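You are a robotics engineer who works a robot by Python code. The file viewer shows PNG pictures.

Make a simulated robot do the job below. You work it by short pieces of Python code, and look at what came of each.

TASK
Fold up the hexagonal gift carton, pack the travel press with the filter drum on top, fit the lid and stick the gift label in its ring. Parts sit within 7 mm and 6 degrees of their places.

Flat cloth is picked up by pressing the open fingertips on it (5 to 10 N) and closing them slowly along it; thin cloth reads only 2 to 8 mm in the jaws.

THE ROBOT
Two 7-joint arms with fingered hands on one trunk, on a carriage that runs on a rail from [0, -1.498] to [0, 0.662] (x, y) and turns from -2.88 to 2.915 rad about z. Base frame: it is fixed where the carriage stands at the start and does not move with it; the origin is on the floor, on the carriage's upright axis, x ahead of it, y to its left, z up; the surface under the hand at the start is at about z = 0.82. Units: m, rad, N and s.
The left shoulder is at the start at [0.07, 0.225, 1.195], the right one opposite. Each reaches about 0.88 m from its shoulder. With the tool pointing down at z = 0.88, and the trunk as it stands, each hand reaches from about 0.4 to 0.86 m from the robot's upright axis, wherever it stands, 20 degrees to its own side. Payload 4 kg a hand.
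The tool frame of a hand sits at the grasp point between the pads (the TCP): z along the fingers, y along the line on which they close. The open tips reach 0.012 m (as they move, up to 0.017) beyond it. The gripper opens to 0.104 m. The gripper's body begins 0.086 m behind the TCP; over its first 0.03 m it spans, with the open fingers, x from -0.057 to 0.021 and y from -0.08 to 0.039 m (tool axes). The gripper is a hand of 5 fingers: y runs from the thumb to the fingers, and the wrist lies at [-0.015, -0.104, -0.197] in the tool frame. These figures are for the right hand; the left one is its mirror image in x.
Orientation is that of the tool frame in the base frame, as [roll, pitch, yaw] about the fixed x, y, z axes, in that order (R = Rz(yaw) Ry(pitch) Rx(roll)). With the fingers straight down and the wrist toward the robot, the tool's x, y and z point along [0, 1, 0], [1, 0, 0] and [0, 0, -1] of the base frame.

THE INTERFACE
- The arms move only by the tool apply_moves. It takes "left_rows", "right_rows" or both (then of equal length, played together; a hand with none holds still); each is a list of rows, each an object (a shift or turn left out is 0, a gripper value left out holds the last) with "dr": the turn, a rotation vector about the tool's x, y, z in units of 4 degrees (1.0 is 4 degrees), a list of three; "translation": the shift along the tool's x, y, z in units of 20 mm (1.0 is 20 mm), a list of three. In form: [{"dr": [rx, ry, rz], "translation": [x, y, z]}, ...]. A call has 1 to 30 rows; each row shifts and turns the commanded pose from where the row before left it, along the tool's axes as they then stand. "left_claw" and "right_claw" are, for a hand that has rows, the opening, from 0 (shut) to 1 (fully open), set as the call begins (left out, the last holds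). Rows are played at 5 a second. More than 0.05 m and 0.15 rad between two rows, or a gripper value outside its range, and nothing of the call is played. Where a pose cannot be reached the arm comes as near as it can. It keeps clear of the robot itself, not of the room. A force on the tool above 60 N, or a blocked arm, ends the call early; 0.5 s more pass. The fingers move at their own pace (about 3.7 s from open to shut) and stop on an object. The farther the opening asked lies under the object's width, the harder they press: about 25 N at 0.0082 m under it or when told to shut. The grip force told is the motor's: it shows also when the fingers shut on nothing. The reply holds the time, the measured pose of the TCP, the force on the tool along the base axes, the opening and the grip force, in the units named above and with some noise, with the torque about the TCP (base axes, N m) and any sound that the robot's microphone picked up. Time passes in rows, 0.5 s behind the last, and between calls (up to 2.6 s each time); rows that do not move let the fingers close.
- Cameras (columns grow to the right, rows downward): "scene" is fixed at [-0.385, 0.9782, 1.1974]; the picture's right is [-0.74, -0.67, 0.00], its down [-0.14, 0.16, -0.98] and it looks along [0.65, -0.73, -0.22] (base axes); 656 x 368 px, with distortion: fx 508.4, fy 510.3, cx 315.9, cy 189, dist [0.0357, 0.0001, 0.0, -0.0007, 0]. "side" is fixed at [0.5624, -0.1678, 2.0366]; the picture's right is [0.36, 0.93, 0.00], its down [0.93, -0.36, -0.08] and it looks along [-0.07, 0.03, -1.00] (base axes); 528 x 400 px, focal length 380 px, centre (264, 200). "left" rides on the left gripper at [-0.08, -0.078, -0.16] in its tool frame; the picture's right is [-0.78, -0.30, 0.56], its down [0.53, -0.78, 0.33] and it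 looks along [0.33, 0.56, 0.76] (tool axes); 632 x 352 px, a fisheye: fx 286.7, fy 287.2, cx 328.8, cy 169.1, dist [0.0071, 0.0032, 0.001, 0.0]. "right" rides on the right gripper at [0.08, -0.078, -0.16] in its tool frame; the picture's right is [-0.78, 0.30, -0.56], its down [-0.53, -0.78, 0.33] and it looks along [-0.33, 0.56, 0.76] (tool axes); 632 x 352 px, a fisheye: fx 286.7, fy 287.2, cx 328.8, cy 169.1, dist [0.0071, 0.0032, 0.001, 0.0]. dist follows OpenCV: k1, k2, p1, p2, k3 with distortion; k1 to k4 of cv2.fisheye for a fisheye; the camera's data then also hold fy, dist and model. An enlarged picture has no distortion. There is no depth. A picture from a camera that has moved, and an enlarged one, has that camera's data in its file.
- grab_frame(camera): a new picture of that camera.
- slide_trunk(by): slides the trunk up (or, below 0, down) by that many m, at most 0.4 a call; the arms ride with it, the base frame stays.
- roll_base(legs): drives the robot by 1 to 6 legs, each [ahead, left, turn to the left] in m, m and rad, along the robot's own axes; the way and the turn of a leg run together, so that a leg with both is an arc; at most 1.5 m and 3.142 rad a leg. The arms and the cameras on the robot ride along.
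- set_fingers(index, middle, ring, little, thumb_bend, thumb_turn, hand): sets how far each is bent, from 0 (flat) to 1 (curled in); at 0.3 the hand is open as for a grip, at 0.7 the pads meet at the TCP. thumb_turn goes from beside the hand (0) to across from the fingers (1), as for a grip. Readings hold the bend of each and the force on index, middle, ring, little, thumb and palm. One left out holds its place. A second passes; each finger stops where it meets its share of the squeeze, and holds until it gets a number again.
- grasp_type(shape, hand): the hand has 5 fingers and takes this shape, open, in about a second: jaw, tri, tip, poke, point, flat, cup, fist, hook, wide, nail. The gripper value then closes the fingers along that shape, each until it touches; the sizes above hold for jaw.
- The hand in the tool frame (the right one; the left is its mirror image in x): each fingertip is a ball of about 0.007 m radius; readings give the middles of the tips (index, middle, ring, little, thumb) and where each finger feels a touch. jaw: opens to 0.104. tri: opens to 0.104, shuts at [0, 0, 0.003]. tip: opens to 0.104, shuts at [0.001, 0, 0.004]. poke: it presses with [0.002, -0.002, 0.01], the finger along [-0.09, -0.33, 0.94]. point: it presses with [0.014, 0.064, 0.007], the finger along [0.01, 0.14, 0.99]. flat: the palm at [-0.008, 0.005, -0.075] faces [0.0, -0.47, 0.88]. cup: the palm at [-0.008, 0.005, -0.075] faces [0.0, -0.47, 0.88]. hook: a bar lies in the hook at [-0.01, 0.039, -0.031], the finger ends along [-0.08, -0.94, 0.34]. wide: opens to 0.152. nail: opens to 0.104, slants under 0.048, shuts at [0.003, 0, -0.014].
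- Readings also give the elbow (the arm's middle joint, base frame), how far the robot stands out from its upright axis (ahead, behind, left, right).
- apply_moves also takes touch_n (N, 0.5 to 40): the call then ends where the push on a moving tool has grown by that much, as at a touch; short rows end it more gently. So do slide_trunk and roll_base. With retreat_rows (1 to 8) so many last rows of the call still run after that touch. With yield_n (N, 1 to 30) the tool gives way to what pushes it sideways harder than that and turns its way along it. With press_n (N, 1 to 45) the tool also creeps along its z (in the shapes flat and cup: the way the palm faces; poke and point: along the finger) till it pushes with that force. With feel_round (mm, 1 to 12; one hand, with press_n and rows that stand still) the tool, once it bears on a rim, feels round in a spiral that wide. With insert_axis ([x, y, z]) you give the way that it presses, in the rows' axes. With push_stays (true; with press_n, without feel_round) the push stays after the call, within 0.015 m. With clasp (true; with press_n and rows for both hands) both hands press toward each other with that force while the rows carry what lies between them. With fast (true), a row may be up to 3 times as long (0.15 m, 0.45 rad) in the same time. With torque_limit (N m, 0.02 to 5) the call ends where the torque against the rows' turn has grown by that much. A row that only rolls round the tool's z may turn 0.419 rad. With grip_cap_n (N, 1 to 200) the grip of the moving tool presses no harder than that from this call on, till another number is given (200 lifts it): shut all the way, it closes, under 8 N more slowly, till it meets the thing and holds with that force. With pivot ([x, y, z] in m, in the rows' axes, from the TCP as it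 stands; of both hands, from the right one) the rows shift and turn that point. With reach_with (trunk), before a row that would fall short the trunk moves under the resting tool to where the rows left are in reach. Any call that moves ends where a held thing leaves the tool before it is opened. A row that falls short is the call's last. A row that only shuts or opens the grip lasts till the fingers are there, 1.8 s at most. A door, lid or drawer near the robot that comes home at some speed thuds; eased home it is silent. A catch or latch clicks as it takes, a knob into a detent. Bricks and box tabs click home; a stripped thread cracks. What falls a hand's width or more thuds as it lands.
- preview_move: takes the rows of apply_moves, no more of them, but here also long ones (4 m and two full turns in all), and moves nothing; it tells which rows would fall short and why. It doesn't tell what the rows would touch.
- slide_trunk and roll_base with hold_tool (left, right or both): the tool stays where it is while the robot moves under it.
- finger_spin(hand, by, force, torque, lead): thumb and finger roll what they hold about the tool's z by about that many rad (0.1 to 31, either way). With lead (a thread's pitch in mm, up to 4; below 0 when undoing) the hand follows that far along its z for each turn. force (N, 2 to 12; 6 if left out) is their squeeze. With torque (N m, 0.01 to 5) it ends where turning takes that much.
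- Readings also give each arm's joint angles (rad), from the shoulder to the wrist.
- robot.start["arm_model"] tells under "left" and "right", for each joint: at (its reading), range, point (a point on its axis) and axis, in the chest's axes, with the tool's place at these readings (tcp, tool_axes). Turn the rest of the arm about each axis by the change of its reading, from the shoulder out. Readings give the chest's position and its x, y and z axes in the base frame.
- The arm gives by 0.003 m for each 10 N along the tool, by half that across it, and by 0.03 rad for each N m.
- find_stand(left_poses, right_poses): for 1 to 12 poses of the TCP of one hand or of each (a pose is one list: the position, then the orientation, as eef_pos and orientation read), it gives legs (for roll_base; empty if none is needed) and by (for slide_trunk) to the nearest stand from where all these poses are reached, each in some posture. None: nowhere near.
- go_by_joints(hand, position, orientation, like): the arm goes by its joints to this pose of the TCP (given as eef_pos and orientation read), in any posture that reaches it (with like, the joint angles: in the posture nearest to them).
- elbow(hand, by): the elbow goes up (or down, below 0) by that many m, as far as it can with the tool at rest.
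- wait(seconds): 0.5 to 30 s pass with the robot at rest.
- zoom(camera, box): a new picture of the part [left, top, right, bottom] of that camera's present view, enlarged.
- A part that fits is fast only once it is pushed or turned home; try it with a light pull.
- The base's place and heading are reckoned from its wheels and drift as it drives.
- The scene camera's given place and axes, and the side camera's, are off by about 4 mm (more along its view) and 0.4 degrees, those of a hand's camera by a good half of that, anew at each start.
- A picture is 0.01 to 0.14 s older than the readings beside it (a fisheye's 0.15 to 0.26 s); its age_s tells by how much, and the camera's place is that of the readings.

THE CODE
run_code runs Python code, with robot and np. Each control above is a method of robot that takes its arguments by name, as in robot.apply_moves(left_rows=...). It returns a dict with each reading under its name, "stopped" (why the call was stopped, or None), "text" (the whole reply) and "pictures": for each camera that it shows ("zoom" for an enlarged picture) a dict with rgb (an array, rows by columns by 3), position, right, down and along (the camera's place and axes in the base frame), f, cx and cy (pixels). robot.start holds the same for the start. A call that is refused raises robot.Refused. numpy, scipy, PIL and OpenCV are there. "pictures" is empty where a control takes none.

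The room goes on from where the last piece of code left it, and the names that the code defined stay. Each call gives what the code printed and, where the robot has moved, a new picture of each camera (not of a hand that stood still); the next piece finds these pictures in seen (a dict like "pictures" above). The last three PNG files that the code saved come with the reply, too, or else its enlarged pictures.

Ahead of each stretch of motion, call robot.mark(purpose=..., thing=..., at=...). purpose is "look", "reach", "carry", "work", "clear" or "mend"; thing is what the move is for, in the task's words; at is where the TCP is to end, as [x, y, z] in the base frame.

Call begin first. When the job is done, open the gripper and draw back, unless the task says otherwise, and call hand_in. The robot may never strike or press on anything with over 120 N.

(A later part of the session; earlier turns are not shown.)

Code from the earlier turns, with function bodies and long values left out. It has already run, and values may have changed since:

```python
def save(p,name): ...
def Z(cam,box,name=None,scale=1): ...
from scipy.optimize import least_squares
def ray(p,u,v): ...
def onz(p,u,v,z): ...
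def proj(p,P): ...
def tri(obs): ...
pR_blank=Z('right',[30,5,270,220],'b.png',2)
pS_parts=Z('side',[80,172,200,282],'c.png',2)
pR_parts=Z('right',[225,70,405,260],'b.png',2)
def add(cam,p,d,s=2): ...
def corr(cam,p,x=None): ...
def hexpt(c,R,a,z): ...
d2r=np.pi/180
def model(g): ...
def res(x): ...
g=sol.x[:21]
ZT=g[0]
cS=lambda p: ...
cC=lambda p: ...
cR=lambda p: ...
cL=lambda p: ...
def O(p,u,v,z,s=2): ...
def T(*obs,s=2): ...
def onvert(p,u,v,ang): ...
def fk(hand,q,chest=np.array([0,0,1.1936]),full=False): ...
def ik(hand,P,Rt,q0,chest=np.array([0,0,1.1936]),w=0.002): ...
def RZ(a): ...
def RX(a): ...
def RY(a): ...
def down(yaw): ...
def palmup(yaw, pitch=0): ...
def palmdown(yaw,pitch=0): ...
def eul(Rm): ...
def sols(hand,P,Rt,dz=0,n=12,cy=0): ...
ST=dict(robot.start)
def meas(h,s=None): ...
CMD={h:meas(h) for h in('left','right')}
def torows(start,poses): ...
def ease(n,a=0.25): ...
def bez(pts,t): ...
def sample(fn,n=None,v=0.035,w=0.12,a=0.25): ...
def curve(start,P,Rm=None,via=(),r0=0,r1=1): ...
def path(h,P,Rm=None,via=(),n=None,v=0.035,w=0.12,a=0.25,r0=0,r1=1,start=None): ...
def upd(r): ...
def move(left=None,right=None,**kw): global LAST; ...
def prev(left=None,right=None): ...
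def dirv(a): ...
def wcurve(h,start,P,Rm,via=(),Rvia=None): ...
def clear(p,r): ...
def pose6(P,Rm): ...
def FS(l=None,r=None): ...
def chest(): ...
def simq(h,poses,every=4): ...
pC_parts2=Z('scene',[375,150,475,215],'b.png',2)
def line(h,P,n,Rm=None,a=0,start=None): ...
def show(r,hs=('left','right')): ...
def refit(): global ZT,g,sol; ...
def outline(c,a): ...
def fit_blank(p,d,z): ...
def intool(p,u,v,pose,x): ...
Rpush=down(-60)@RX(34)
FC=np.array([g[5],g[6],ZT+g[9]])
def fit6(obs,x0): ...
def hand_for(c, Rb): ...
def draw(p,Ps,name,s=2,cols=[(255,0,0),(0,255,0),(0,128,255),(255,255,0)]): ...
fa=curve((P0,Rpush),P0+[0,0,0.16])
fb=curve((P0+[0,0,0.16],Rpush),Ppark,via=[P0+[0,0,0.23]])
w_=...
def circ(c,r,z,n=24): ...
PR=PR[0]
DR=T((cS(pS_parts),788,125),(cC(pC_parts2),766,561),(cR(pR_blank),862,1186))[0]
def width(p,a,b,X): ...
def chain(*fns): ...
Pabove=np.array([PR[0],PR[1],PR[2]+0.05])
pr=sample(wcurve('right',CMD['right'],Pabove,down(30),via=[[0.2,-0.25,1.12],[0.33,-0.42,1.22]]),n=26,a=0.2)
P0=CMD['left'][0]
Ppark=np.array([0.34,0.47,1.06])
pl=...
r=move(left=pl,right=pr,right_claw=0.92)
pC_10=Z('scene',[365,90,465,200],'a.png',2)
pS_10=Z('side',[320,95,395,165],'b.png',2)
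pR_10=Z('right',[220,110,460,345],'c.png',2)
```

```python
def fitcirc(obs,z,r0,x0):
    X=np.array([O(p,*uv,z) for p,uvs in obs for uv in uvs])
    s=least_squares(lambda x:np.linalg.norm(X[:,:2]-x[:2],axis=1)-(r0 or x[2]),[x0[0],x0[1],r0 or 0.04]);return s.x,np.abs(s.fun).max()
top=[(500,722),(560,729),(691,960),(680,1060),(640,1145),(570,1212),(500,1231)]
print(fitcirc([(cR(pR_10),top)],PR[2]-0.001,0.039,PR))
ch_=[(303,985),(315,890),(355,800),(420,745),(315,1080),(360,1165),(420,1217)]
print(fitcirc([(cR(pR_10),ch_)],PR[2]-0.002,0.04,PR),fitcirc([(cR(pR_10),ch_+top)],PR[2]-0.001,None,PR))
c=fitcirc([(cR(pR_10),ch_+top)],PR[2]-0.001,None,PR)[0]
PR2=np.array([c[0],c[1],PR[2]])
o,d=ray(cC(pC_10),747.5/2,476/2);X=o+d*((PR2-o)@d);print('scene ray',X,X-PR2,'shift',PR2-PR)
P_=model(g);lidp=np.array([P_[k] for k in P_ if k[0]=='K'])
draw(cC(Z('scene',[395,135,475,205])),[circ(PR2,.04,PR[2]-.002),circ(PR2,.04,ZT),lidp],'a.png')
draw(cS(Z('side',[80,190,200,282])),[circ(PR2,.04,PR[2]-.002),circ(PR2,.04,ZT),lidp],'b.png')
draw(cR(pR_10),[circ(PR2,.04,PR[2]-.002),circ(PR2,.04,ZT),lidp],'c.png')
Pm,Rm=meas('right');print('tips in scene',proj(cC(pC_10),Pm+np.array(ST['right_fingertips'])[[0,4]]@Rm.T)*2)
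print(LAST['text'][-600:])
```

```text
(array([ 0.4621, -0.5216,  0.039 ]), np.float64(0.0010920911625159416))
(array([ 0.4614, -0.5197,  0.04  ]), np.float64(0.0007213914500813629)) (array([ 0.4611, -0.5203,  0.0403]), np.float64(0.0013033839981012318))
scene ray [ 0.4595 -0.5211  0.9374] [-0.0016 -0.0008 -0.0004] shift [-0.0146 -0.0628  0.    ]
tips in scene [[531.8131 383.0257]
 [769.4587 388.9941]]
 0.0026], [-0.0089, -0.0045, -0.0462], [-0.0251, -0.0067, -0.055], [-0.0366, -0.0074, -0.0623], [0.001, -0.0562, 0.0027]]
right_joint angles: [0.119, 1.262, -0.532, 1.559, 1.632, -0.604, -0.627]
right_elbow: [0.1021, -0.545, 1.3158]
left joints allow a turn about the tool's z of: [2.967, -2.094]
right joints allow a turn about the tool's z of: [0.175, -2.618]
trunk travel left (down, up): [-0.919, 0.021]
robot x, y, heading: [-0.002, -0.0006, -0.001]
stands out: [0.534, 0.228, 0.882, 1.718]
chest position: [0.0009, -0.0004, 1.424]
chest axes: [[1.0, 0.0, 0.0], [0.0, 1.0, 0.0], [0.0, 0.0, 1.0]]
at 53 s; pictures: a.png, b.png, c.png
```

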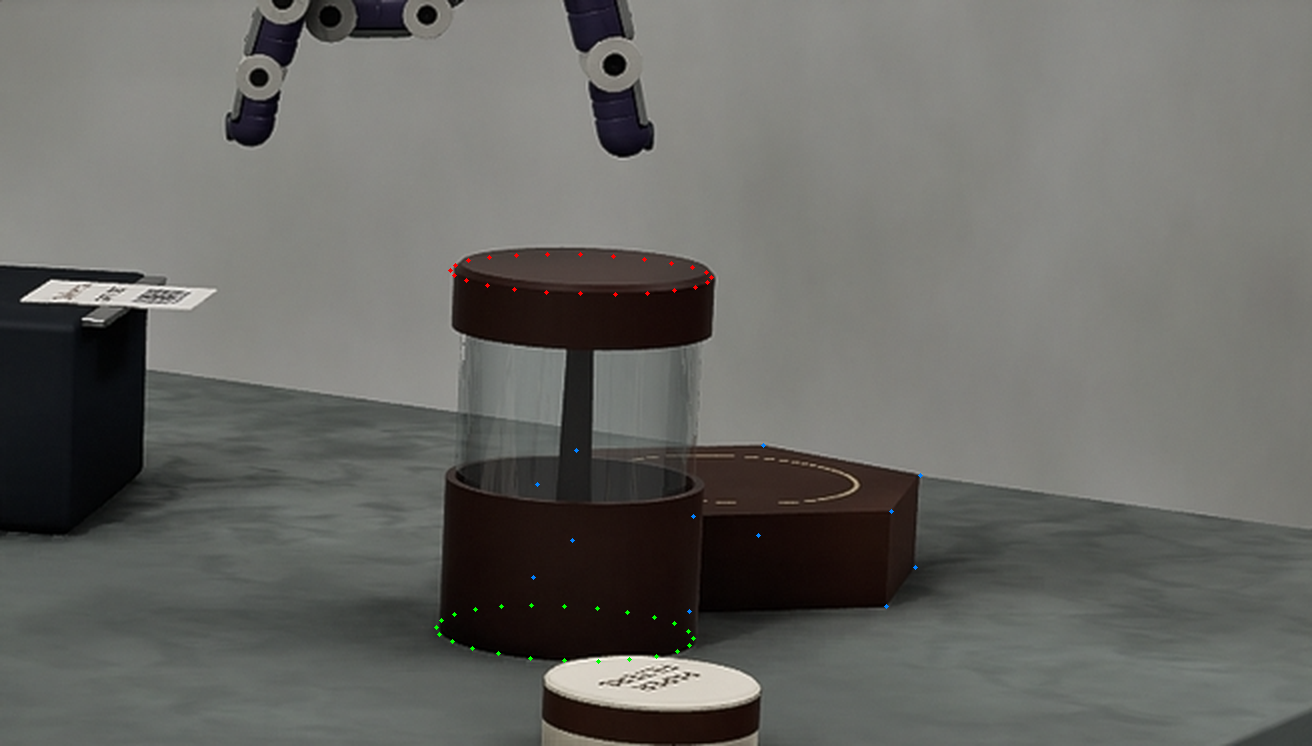

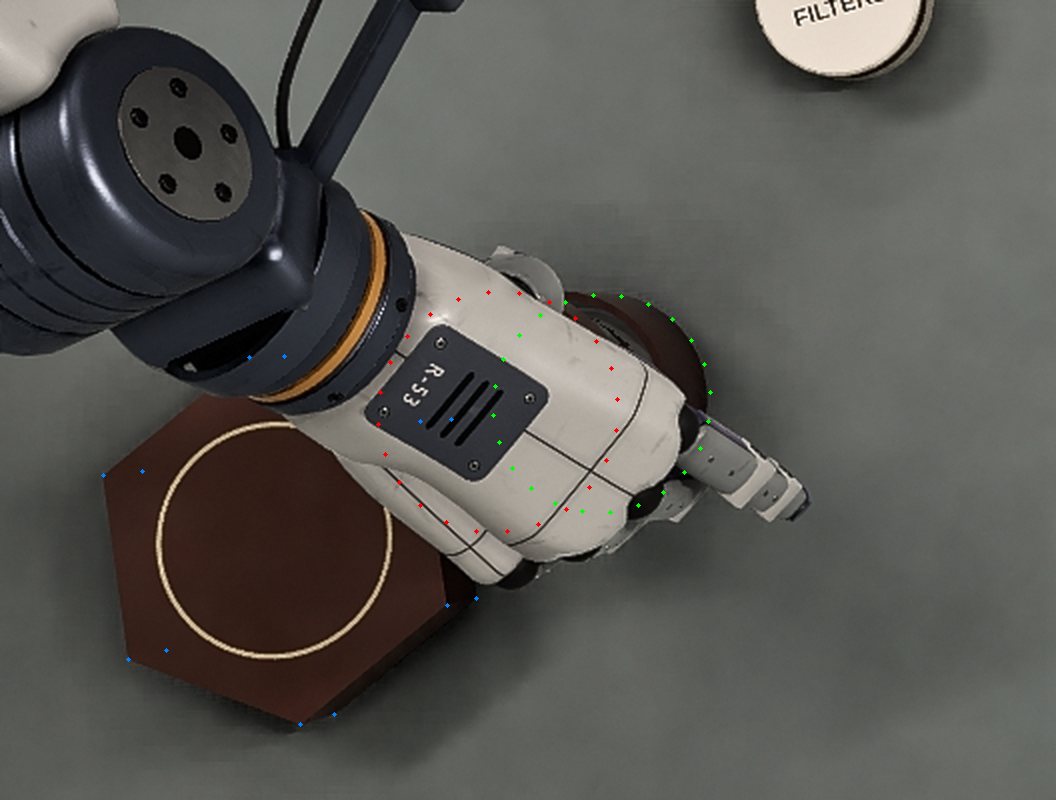

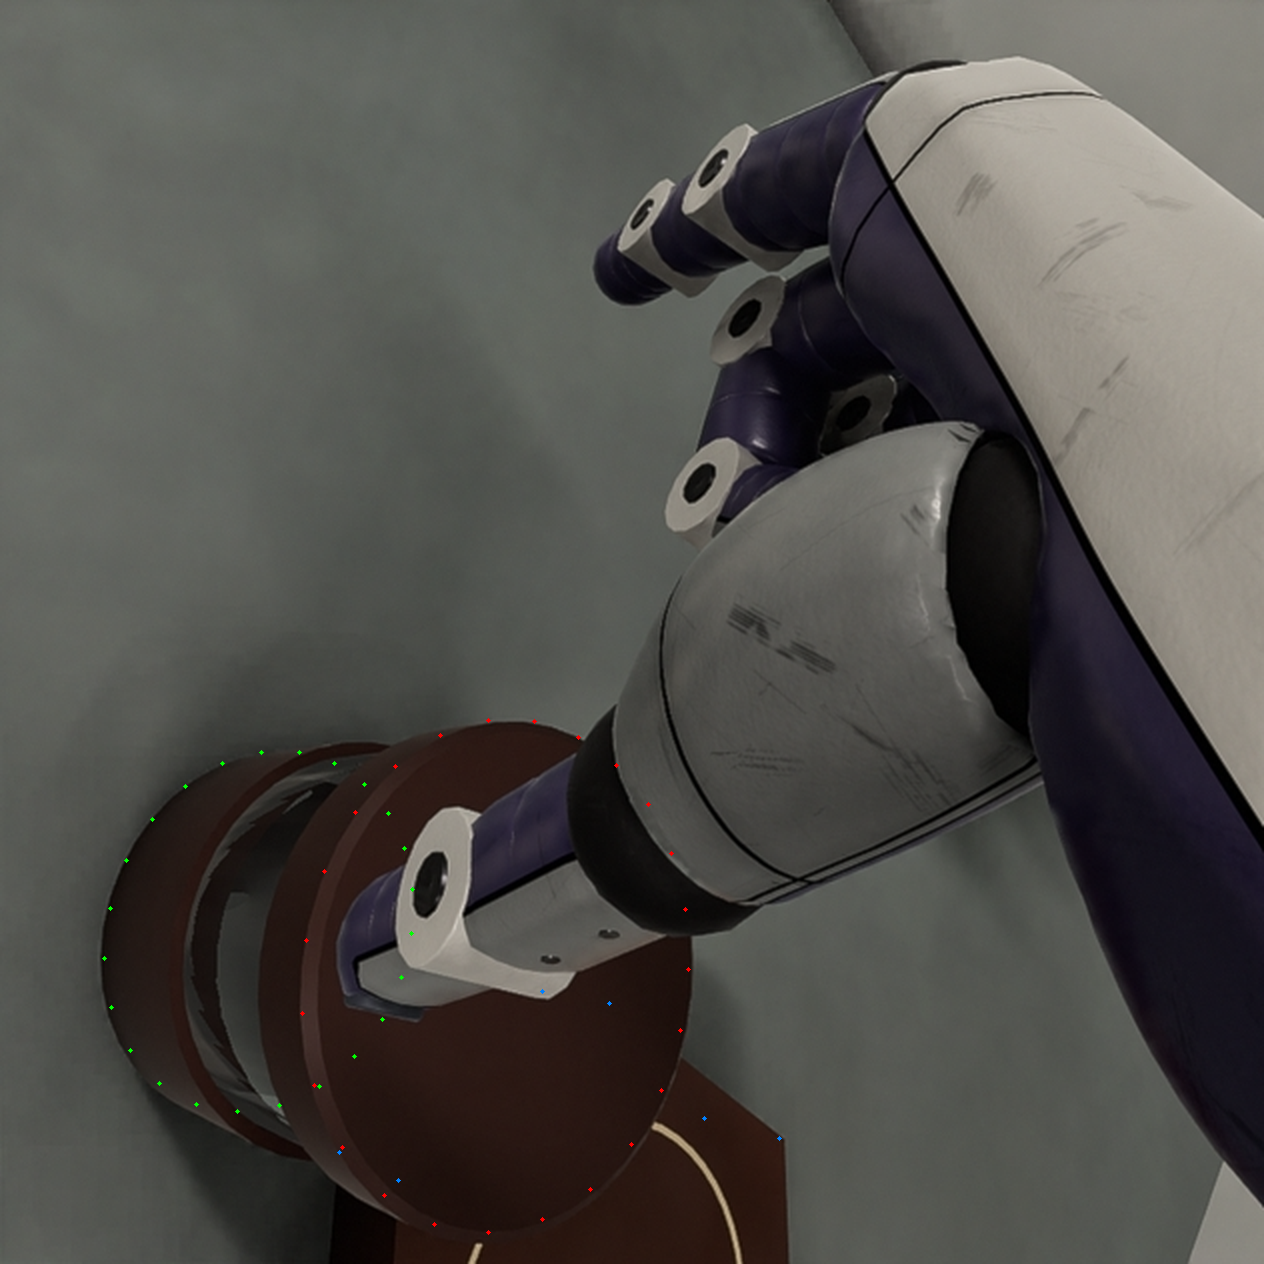

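```python
def sync(h,Rm=None):
    CMD[h]=(0.6*meas(h)[0]+0.4*(fk(h,ST[h+'_joint angles'],chest())[0]+[0.0005,0,0.0007]),CMD[h][1] if Rm is None else Rm)
sync('right');print(CMD['right'][0],meas('right')[0])
PR2=np.array([0.4605,-0.5205,PR[2]])
Pg=PR2+[0,0,-0.007]-down(30)@[0.001,0,0]
robot.mark(purpose='reach',thing='travel press',at=Pg.tolist())
pr=path('right',Pg,via=[Pg+[0,0,0.055],Pg+[0,0,0.045]],n=10)
print([ (p-Pg).round(3).tolist() for p,_ in pr])
r=move(right=pr,right_claw=0.97)
draw(cC(Z('scene',[390,120,470,200])),[circ(PR2,.04,PR[2]-.002),circ(PR2,.04,ZT)],'a.png')
pR_11=Z('right',[220,110,460,345]);draw(cR(pR_11),[circ(PR2,.04,PR[2]-.002),circ(PR2,.04,ZT)],'b.png')
pC_rim=Z('scene',[255,172,335,218],'c.png',2)
```

```text
[ 0.4775 -0.4552  0.9893] [ 0.4775 -0.4554  0.9895]
[[0.016, 0.063, 0.058], [0.014, 0.055, 0.058], [0.01, 0.041, 0.057], [0.007, 0.027, 0.054], [0.004, 0.014, 0.049], [0.001, 0.005, 0.04], [0.0, 0.001, 0.026], [0.0, 0.0, 0.011], [0.0, 0.0, 0.003], [0.0, 0.0, 0.0]]
t 55.5 stopped: None
right joints allow a turn about the tool's z of: [0.175, -1.571] | trunk travel left (down, up): [-0.919, 0.021] | chest position: [0.0006, -0.0001, 1.424]
right pos [ 0.4601 -0.5216  0.9309] err [-0.9 -0.2  0.2] rot err deg [-0.22  0.04  0.55]
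    orientation: [-3.139, 0.003, 2.104] | contact_force: [0.0, 0.8, -0.4] | torque: [-0.03, 0.03, -0.06] | opening: 0.094 | finger_force: 0.0 | shape: tip | bend: [0.31, 0.93, 0.95, 0.96, 0.33, 0.97] | finger forces: [0.0, 0.0, 0.0, 0.0, 0.1, 0.0] | fingertips: [[0.0014, 0.0565, 0.0036], [-0.0089, -0.0045, -0.0462], [-0.0251, -0.0067, -0.055], [-0.0366, -0.0074, -0.0623], [-0.0005, -0.0585, 0.0011]] | joint angles: [0.08, 1.145, -0.464, 1.243, 1.885, -0.672, -1.084] | elbow: [0.0993, -0.5326, 1.2787]
at 57 s; pictures: scene, right, side, a.png, b.png, c.png
```

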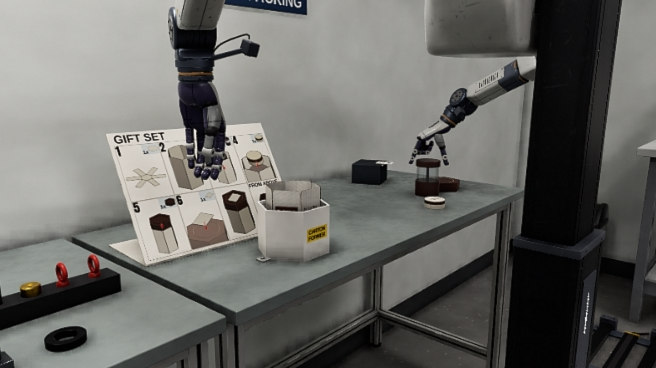

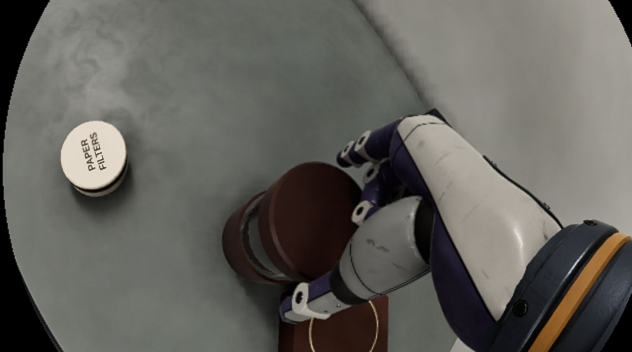

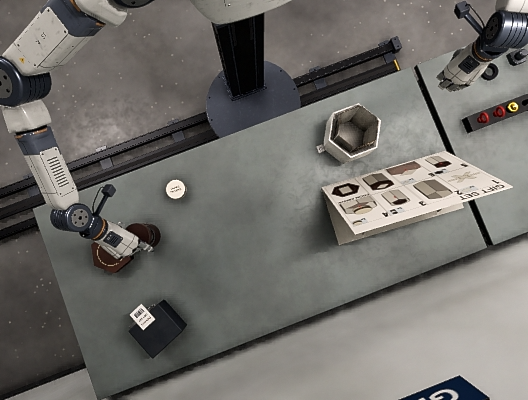

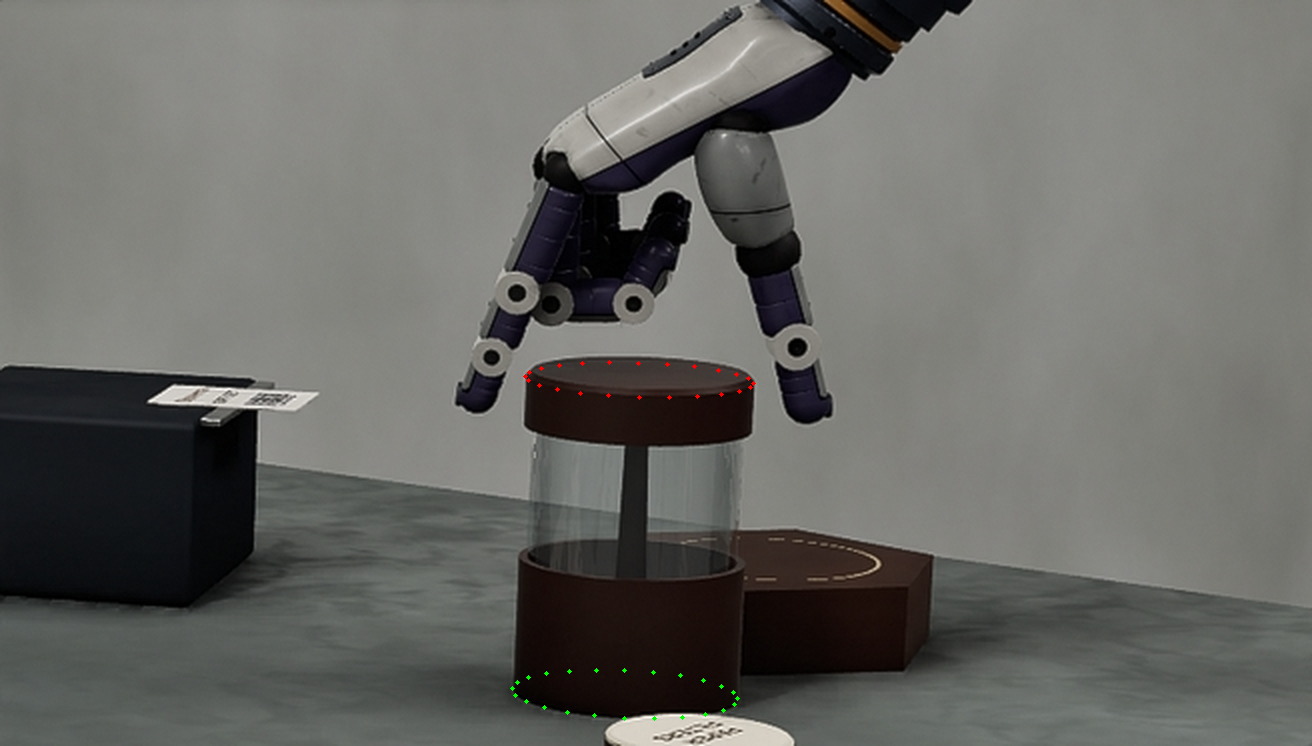

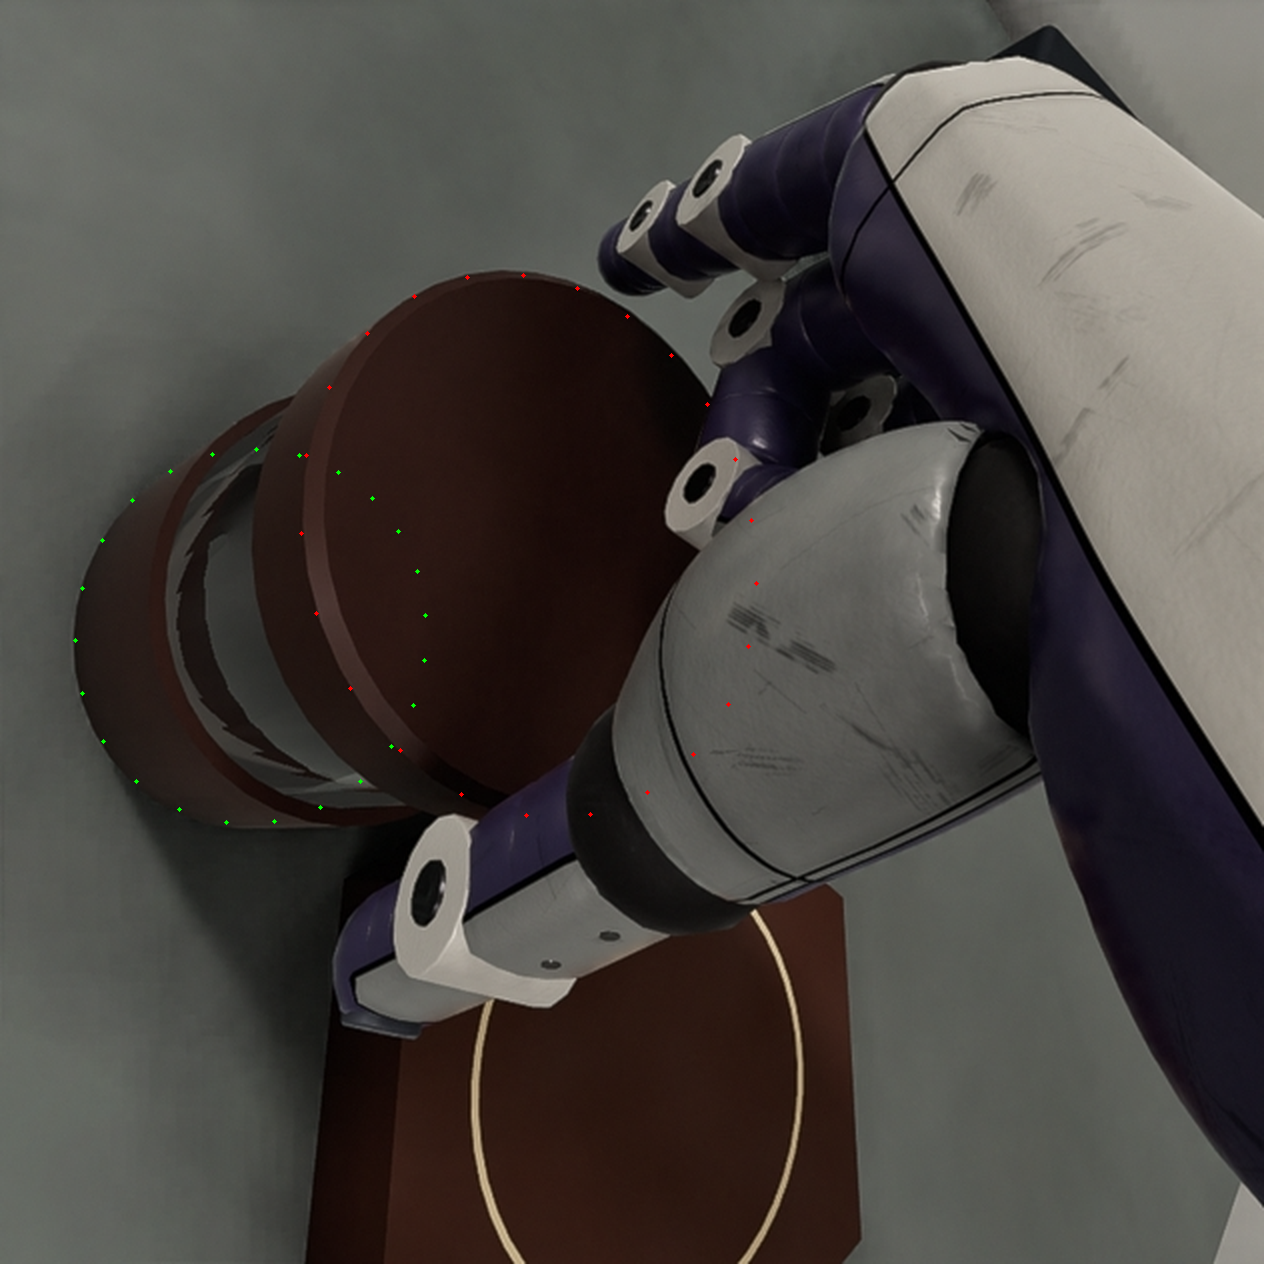

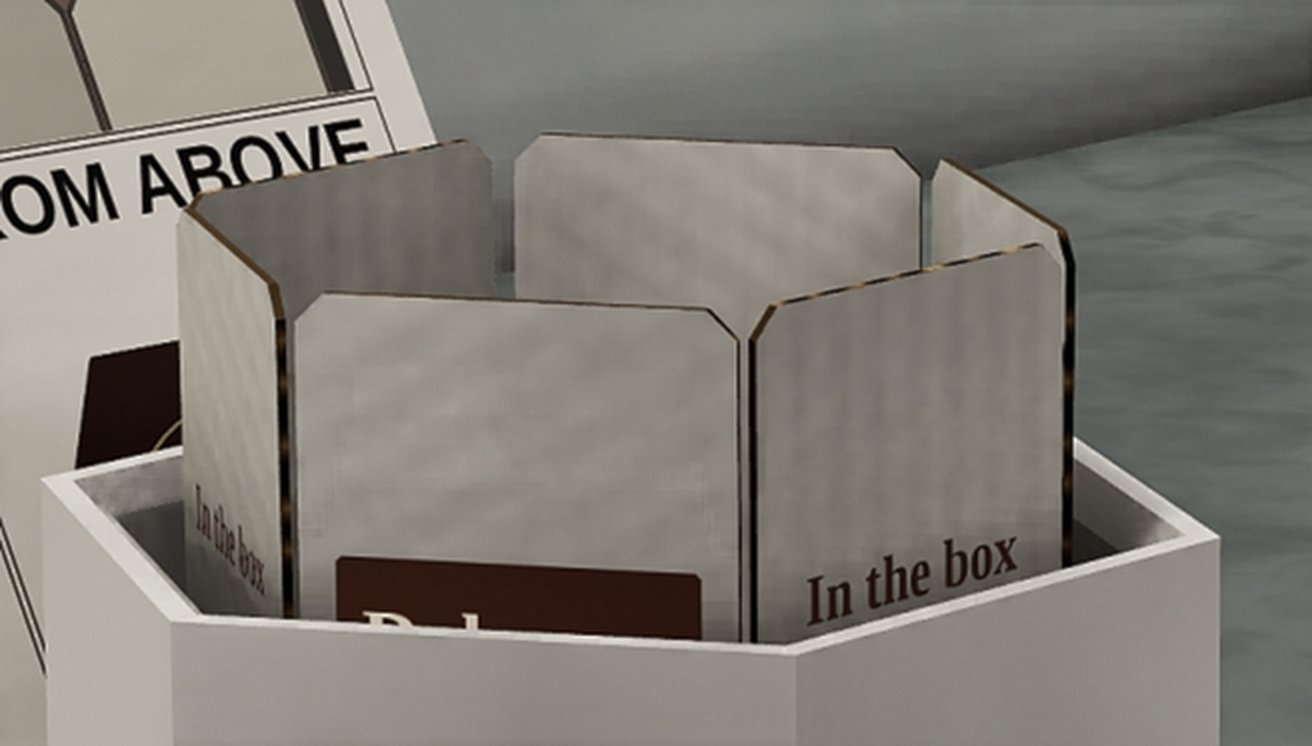

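```python
for a,b in [((752,261),(324,292)),((585,134),(707,309)),((556,125),(775,305)),((347,207),(1038,245)),((487,603),(543,133)),((316,467),(893,147))]:
    print(T((cS(pS_10),*a),(cC(pC_rim),*b)))
ZR=ZT+0.1505
fS=np.mean([O(cS(pS_10),*uv,FC[2]) for uv in [(543,92),(796,289),(752,604),(452,719),(199,517),(245,205)]],0);print('former by side',fS-FC)
for ang,(a,b) in {180:((347,207),(556,125)),120:((585,134),(752,261)),60:((768,292),(738,500)),0:((722,527),(505,610)),300:((487,603),(316,467)),240:((302,436),(331,222))}.items():
    print(ang,[round((O(cS(pS_10),*uv,ZR)-fS)@dirv(ang),4) for uv in(a,b)])
r=move(right=[CMD['right']]*3,right_claw=0,grip_cap_n=14)
if min(r['right_finger forces'][0],r['right_finger forces'][4])>8:
    robot.mark(purpose='carry',thing='travel press',at=[float(FC[0]),float(FC[1]),0.932])
    r=move(right=path('right',CMD['right'][0]+[0,0.003,0.04],n=5)+[(CMD['right'][0]+[0,0.003,0.04],CMD['right'][1])]*2)
pC_12=Z('scene',[390,110,470,200],'a.png',2)
pR_12=Z('right',[220,110,460,345],'b.png',2);pose12=meas('right')
```

```text
(array([0.3893, 0.2521, 0.9714]), [3.37342708589145e-05, 3.373427085908699e-05])
(array([0.3443, 0.2254, 0.9713]), [0.0004651461465431214, 0.0004651461465432397])
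(array([0.3391, 0.2189, 0.9715]), [0.00017075880954572152, 0.00017075880954578012])
(array([0.3408, 0.1631, 0.9704]), [0.0013683613468561324, 0.0013683613468561942])
(array([0.4457, 0.1564, 0.9714]), [0.0009650176729663453, 0.0009650176729662836])
(array([0.3992, 0.1302, 0.9714]), [0.0003927243640913628, 0.0003927243640914607])
former by side [-0.0001 -0.0001  0.    ]
180 [np.float64(0.054), np.float64(0.0548)]
120 [np.float64(0.0539), np.float64(0.0547)]
60 [np.float64(0.0551), np.float64(0.0548)]
0 [np.float64(0.0556), np.float64(0.0557)]
300 [np.float64(0.0562), np.float64(0.056)]
240 [np.float64(0.0556), np.float64(0.0563)]
t 60.7 stopped: None
right joints allow a turn about the tool's z of: [0.175, -1.571] | trunk travel left (down, up): [-0.919, 0.021] | chest position: [0.0007, 0.0, 1.424]
right pos [ 0.46   -0.5215  0.9307] err [-1.  -0.1 -0. ] rot err deg [-0.22  0.04  0.55]
    orientation: [-3.139, 0.003, 2.104] | contact_force: [0.4, 0.5, 0.6] | mean force: [0.05, 0.12, 0.24] | torque: [0.05, -0.01, -0.06] | opening: 0.0764 | finger_force: 14.0 | shape: tip | bend: [0.42, 0.98, 1.0, 1.0, 0.4, 0.99] | finger forces: [12.9, 0.0, 0.1, 0.1, 12.5, 0.0] | fingertips: [[-0.0003, 0.0432, 0.0043], [-0.0091, -0.0029, -0.0551], [-0.0245, -0.0087, -0.0623], [-0.036, -0.0072, -0.0677], [-0.0001, -0.0461, 0.0024]] | touch: [[-0.0005, 0.0392, 0.0045], -, -, -, [0.0004, -0.0402, 0.0023]] | joint angles: [0.08, 1.145, -0.464, 1.244, 1.885, -0.67, -1.084] | elbow: [0.0993, -0.5326, 1.2787]
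t 62.2 stopped: None
right joints allow a turn about the tool's z of: [0.175, -2.269] | trunk travel left (down, up): [-0.919, 0.021] | chest position: [0.0009, -0.0003, 1.424]
right pos [ 0.4593 -0.5176  0.9701] err [-1.7  0.8 -0.6] rot err deg [-0.22  0.04  0.55]
    orientation: [-3.139, 0.003, 2.104] | contact_force: [-0.2, 0.6, -1.9] | mean force: [-0.24, 0.12, -2.58] | torque: [0.01, -0.02, 0.02] | opening: 0.0764 | finger_force: 13.7 | shape: tip | bend: [0.42, 1.0, 1.0, 1.0, 0.4, 0.99] | finger forces: [12.8, 0.0, 0.0, 0.0, 12.7, 0.0] | fingertips: [[-0.0003, 0.0432, 0.0043], [-0.0085, -0.002, -0.0586], [-0.0249, -0.0053, -0.066], [-0.0372, -0.0062, -0.0702], [-0.0001, -0.0461, 0.0024]] | touch: [[-0.0002, 0.0396, 0.0036], -, -, -, [-0.0001, -0.0404, 0.0025]] | joint angles: [0.028, 1.253, -0.438, 1.37, 1.897, -0.653, -0.984] | elbow: [0.0901, -0.5454, 1.3113]
at 62 s; pictures: scene, right, side, a.png, b.png
```

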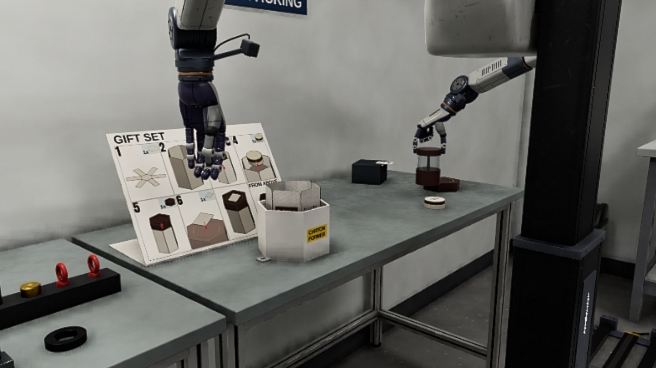

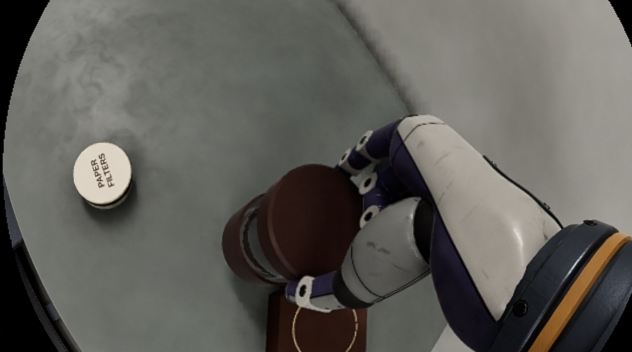

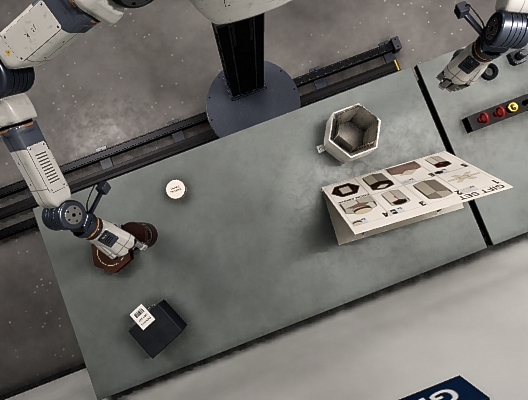

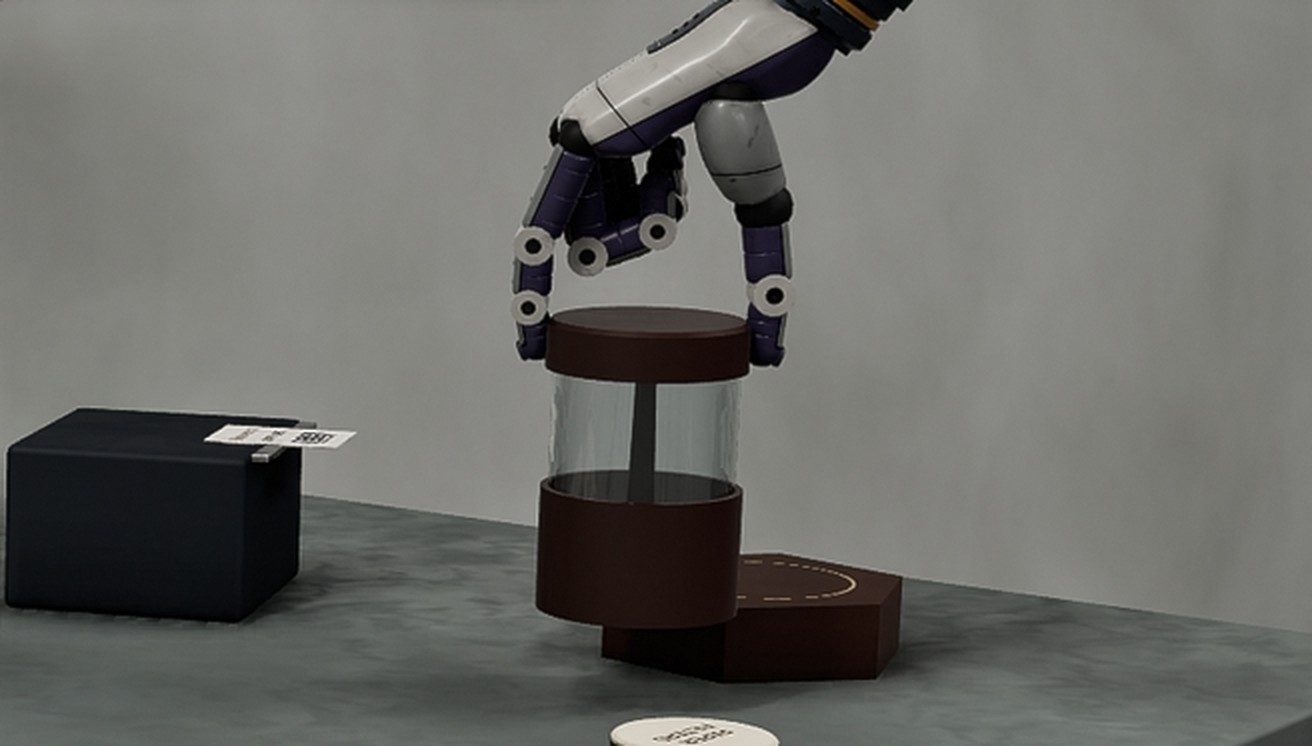

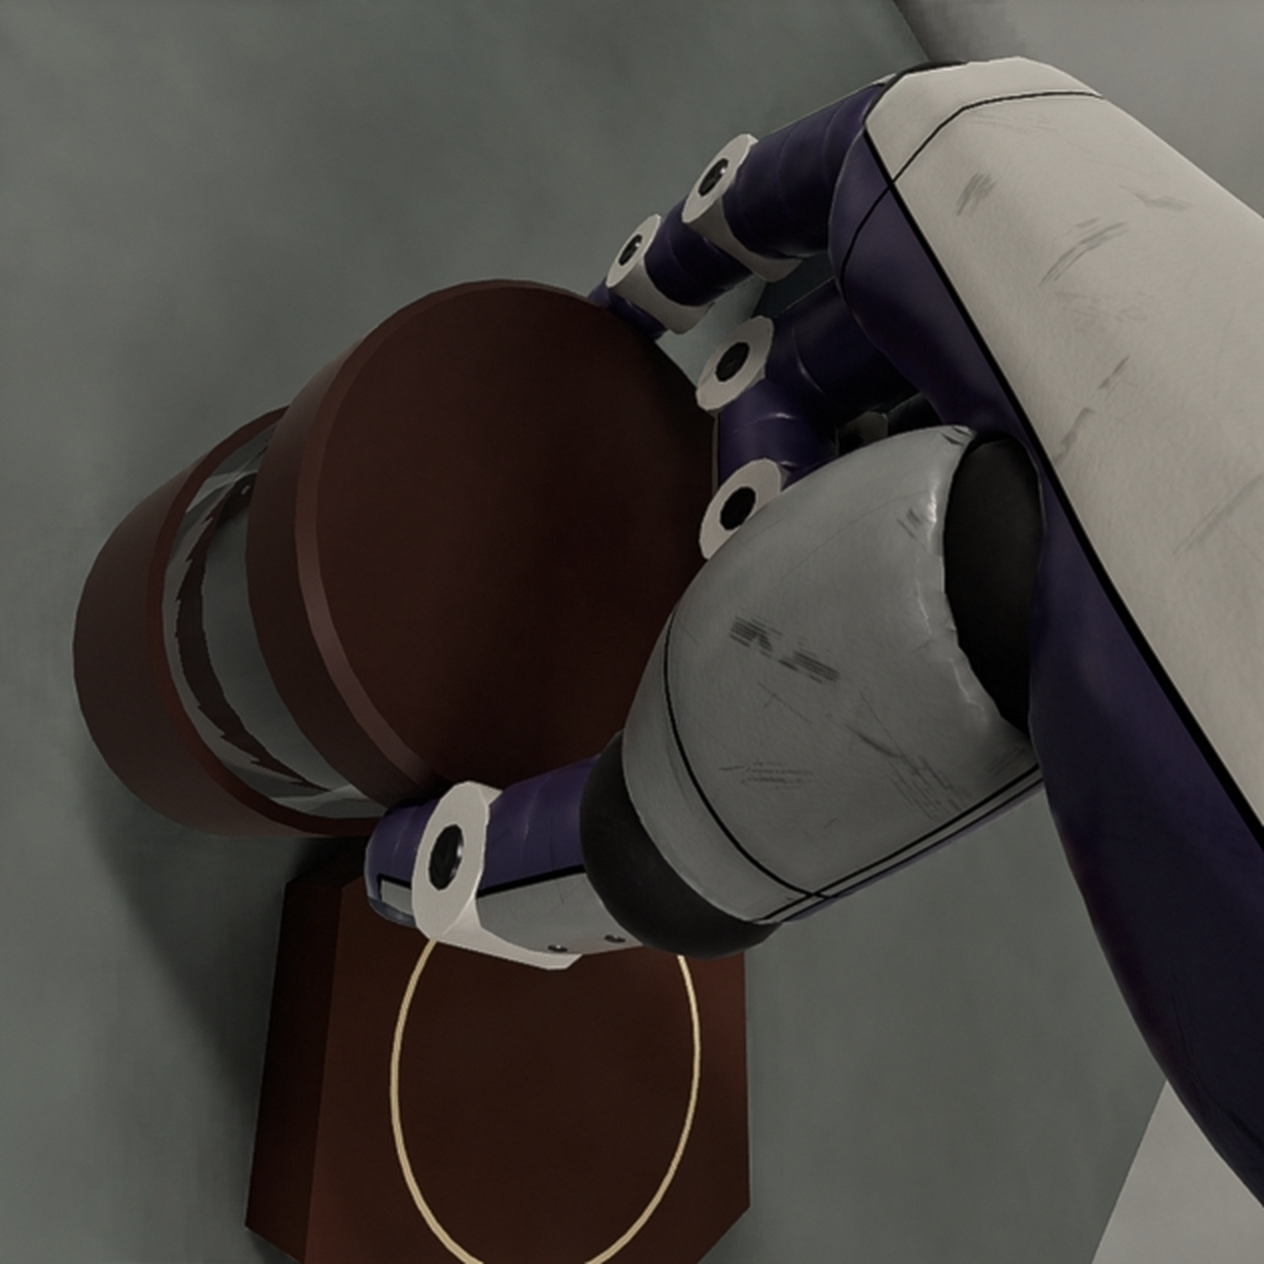

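```python
ZR=0.9713
CC=np.array([FC[0]+0.0007,FC[1]-0.0007,ZR])
Pt=CC+[0,0,0.110+0.015]+0.0025*dirv(30)
P0=CMD['right'][0]
pr=path('right',Pt,down(29.5),via=[P0+[0,0.05,0.12],[0.44,-0.1,1.13],Pt+[0,-0.03,0.025]],v=0.038,a=0.25)
print([p.round(3).tolist() for p,_ in pr[::2]],len(pr))
t=robot.preview_move(right_rows=torows(CMD['right'],pr[:-1:2]+[pr[-1],(Pt-[0,0,.165],pr[-1][1])]))['text'];print(t)
simq('right',pr,6)
if 'every row' in t and len(pr)<=30:
    r=move(right=pr)
    hexr=np.array([hexpt(CC,0.0637,a*d2r,ZR) for a in range(30,390,60)])
    pC_13=Z('scene',[235,75,365,220]);draw(cC(pC_13),[circ(CC,.04,ZR+0.015),circ(CC,.04,ZR+0.13),hexr],'a.png')
    pR_13=Z('right',[180,110,420,345]);draw(cR(pR_13),[circ(CC,.04,ZR+0.015),circ(CC,.04,ZR+0.13),hexr],'b.png')
    pS_13=Z('side',[315,85,405,170]);draw(cS(pS_13),[circ(CC,.04,ZR+0.015),circ(CC,.04,ZR+0.13),hexr],'c.png')
```

```text
[[0.461, -0.517, 0.973], [0.461, -0.505, 0.992], [0.459, -0.472, 1.02], [0.456, -0.413, 1.049], [0.451, -0.342, 1.072], [0.445, -0.27, 1.087], [0.439, -0.197, 1.099], [0.432, -0.124, 1.107], [0.424, -0.05, 1.112], [0.416, 0.024, 1.114], [0.408, 0.096, 1.113], [0.401, 0.151, 1.108], [0.397, 0.183, 1.101], [0.397, 0.192, 1.096]] 27
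every row is in reach
right fingertips at the last pose, as now bent (base frame): [[0.43, 0.214, 0.925], [0.395, 0.184, 0.988], [0.4, 0.168, 0.995], [0.405, 0.157, 0.999], [0.352, 0.169, 0.926]]
0 [ 0.461 -0.517  0.973] [ 0.03  1.26 -0.44  1.38  1.89 -0.65 -0.96] 0.0 [[0.093, -0.546, 1.312], [0.378, -0.582, 1.17]]
6 [ 0.456 -0.413  1.049] [ 0.04  1.45 -0.49  1.84  1.51 -0.55 -0.3 ] 0.0 [[0.09, -0.562, 1.373], [0.373, -0.478, 1.246]]
12 [ 0.439 -0.197  1.099] [ 0.32  0.98 -0.6   2.27  0.76 -1.18  0.42] 0.0 [[0.15, -0.501, 1.241], [0.356, -0.262, 1.296]]
18 [0.416 0.024 1.114] [ 0.57  0.3  -0.99  2.19  0.31 -1.66  0.68] 0.0 [[0.258, -0.309, 1.152], [0.333, -0.041, 1.311]]
24 [0.397 0.183 1.101] [ 0.63 -0.12 -1.19  1.81  0.11 -1.66  0.8 ] 0.0 [[0.274, -0.167, 1.157], [0.314, 0.118, 1.298]]
26 [0.397 0.192 1.096] [ 0.63 -0.14 -1.21  1.78  0.1  -1.64  0.81] 0.0 [[0.272, -0.159, 1.157], [0.313, 0.128, 1.294]]
t 68.0 stopped: None
right joints allow a turn about the tool's z of: [0.349, -2.443] | trunk travel left (down, up): [-0.919, 0.021] | chest position: [0.0011, -0.0001, 1.4242]
right pos [0.3924 0.1909 1.0953] err [-4.4 -1.6 -1. ] rot err deg [-0.27  0.02  0.31]
    orientation: [-3.139, 0.004, 2.091] | contact_force: [0.0, 0.0, -2.6] | torque: [-0.01, 0.01, 0.02] | opening: 0.0761 | finger_force: 14.2 | shape: tip | bend: [0.42, 1.0, 1.0, 1.0, 0.4, 0.99] | finger forces: [12.8, 0.0, 0.1, 0.0, 12.6, 0.0] | fingertips: [[-0.0003, 0.0432, 0.0043], [-0.0085, -0.002, -0.0586], [-0.0249, -0.0053, -0.066], [-0.0372, -0.0062, -0.0702], [-0.0001, -0.0461, 0.0024]] | touch: [[0.0003, 0.039, 0.0036], -, -, -, [0.0001, -0.0417, 0.0026]] | joint angles: [0.794, -0.086, -1.354, 1.782, 0.25, -1.609, 0.995] | elbow: [0.3147, -0.1789, 1.1901]
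at 68 s; pictures: scene, right, side, a.png, b.png, c.png
```

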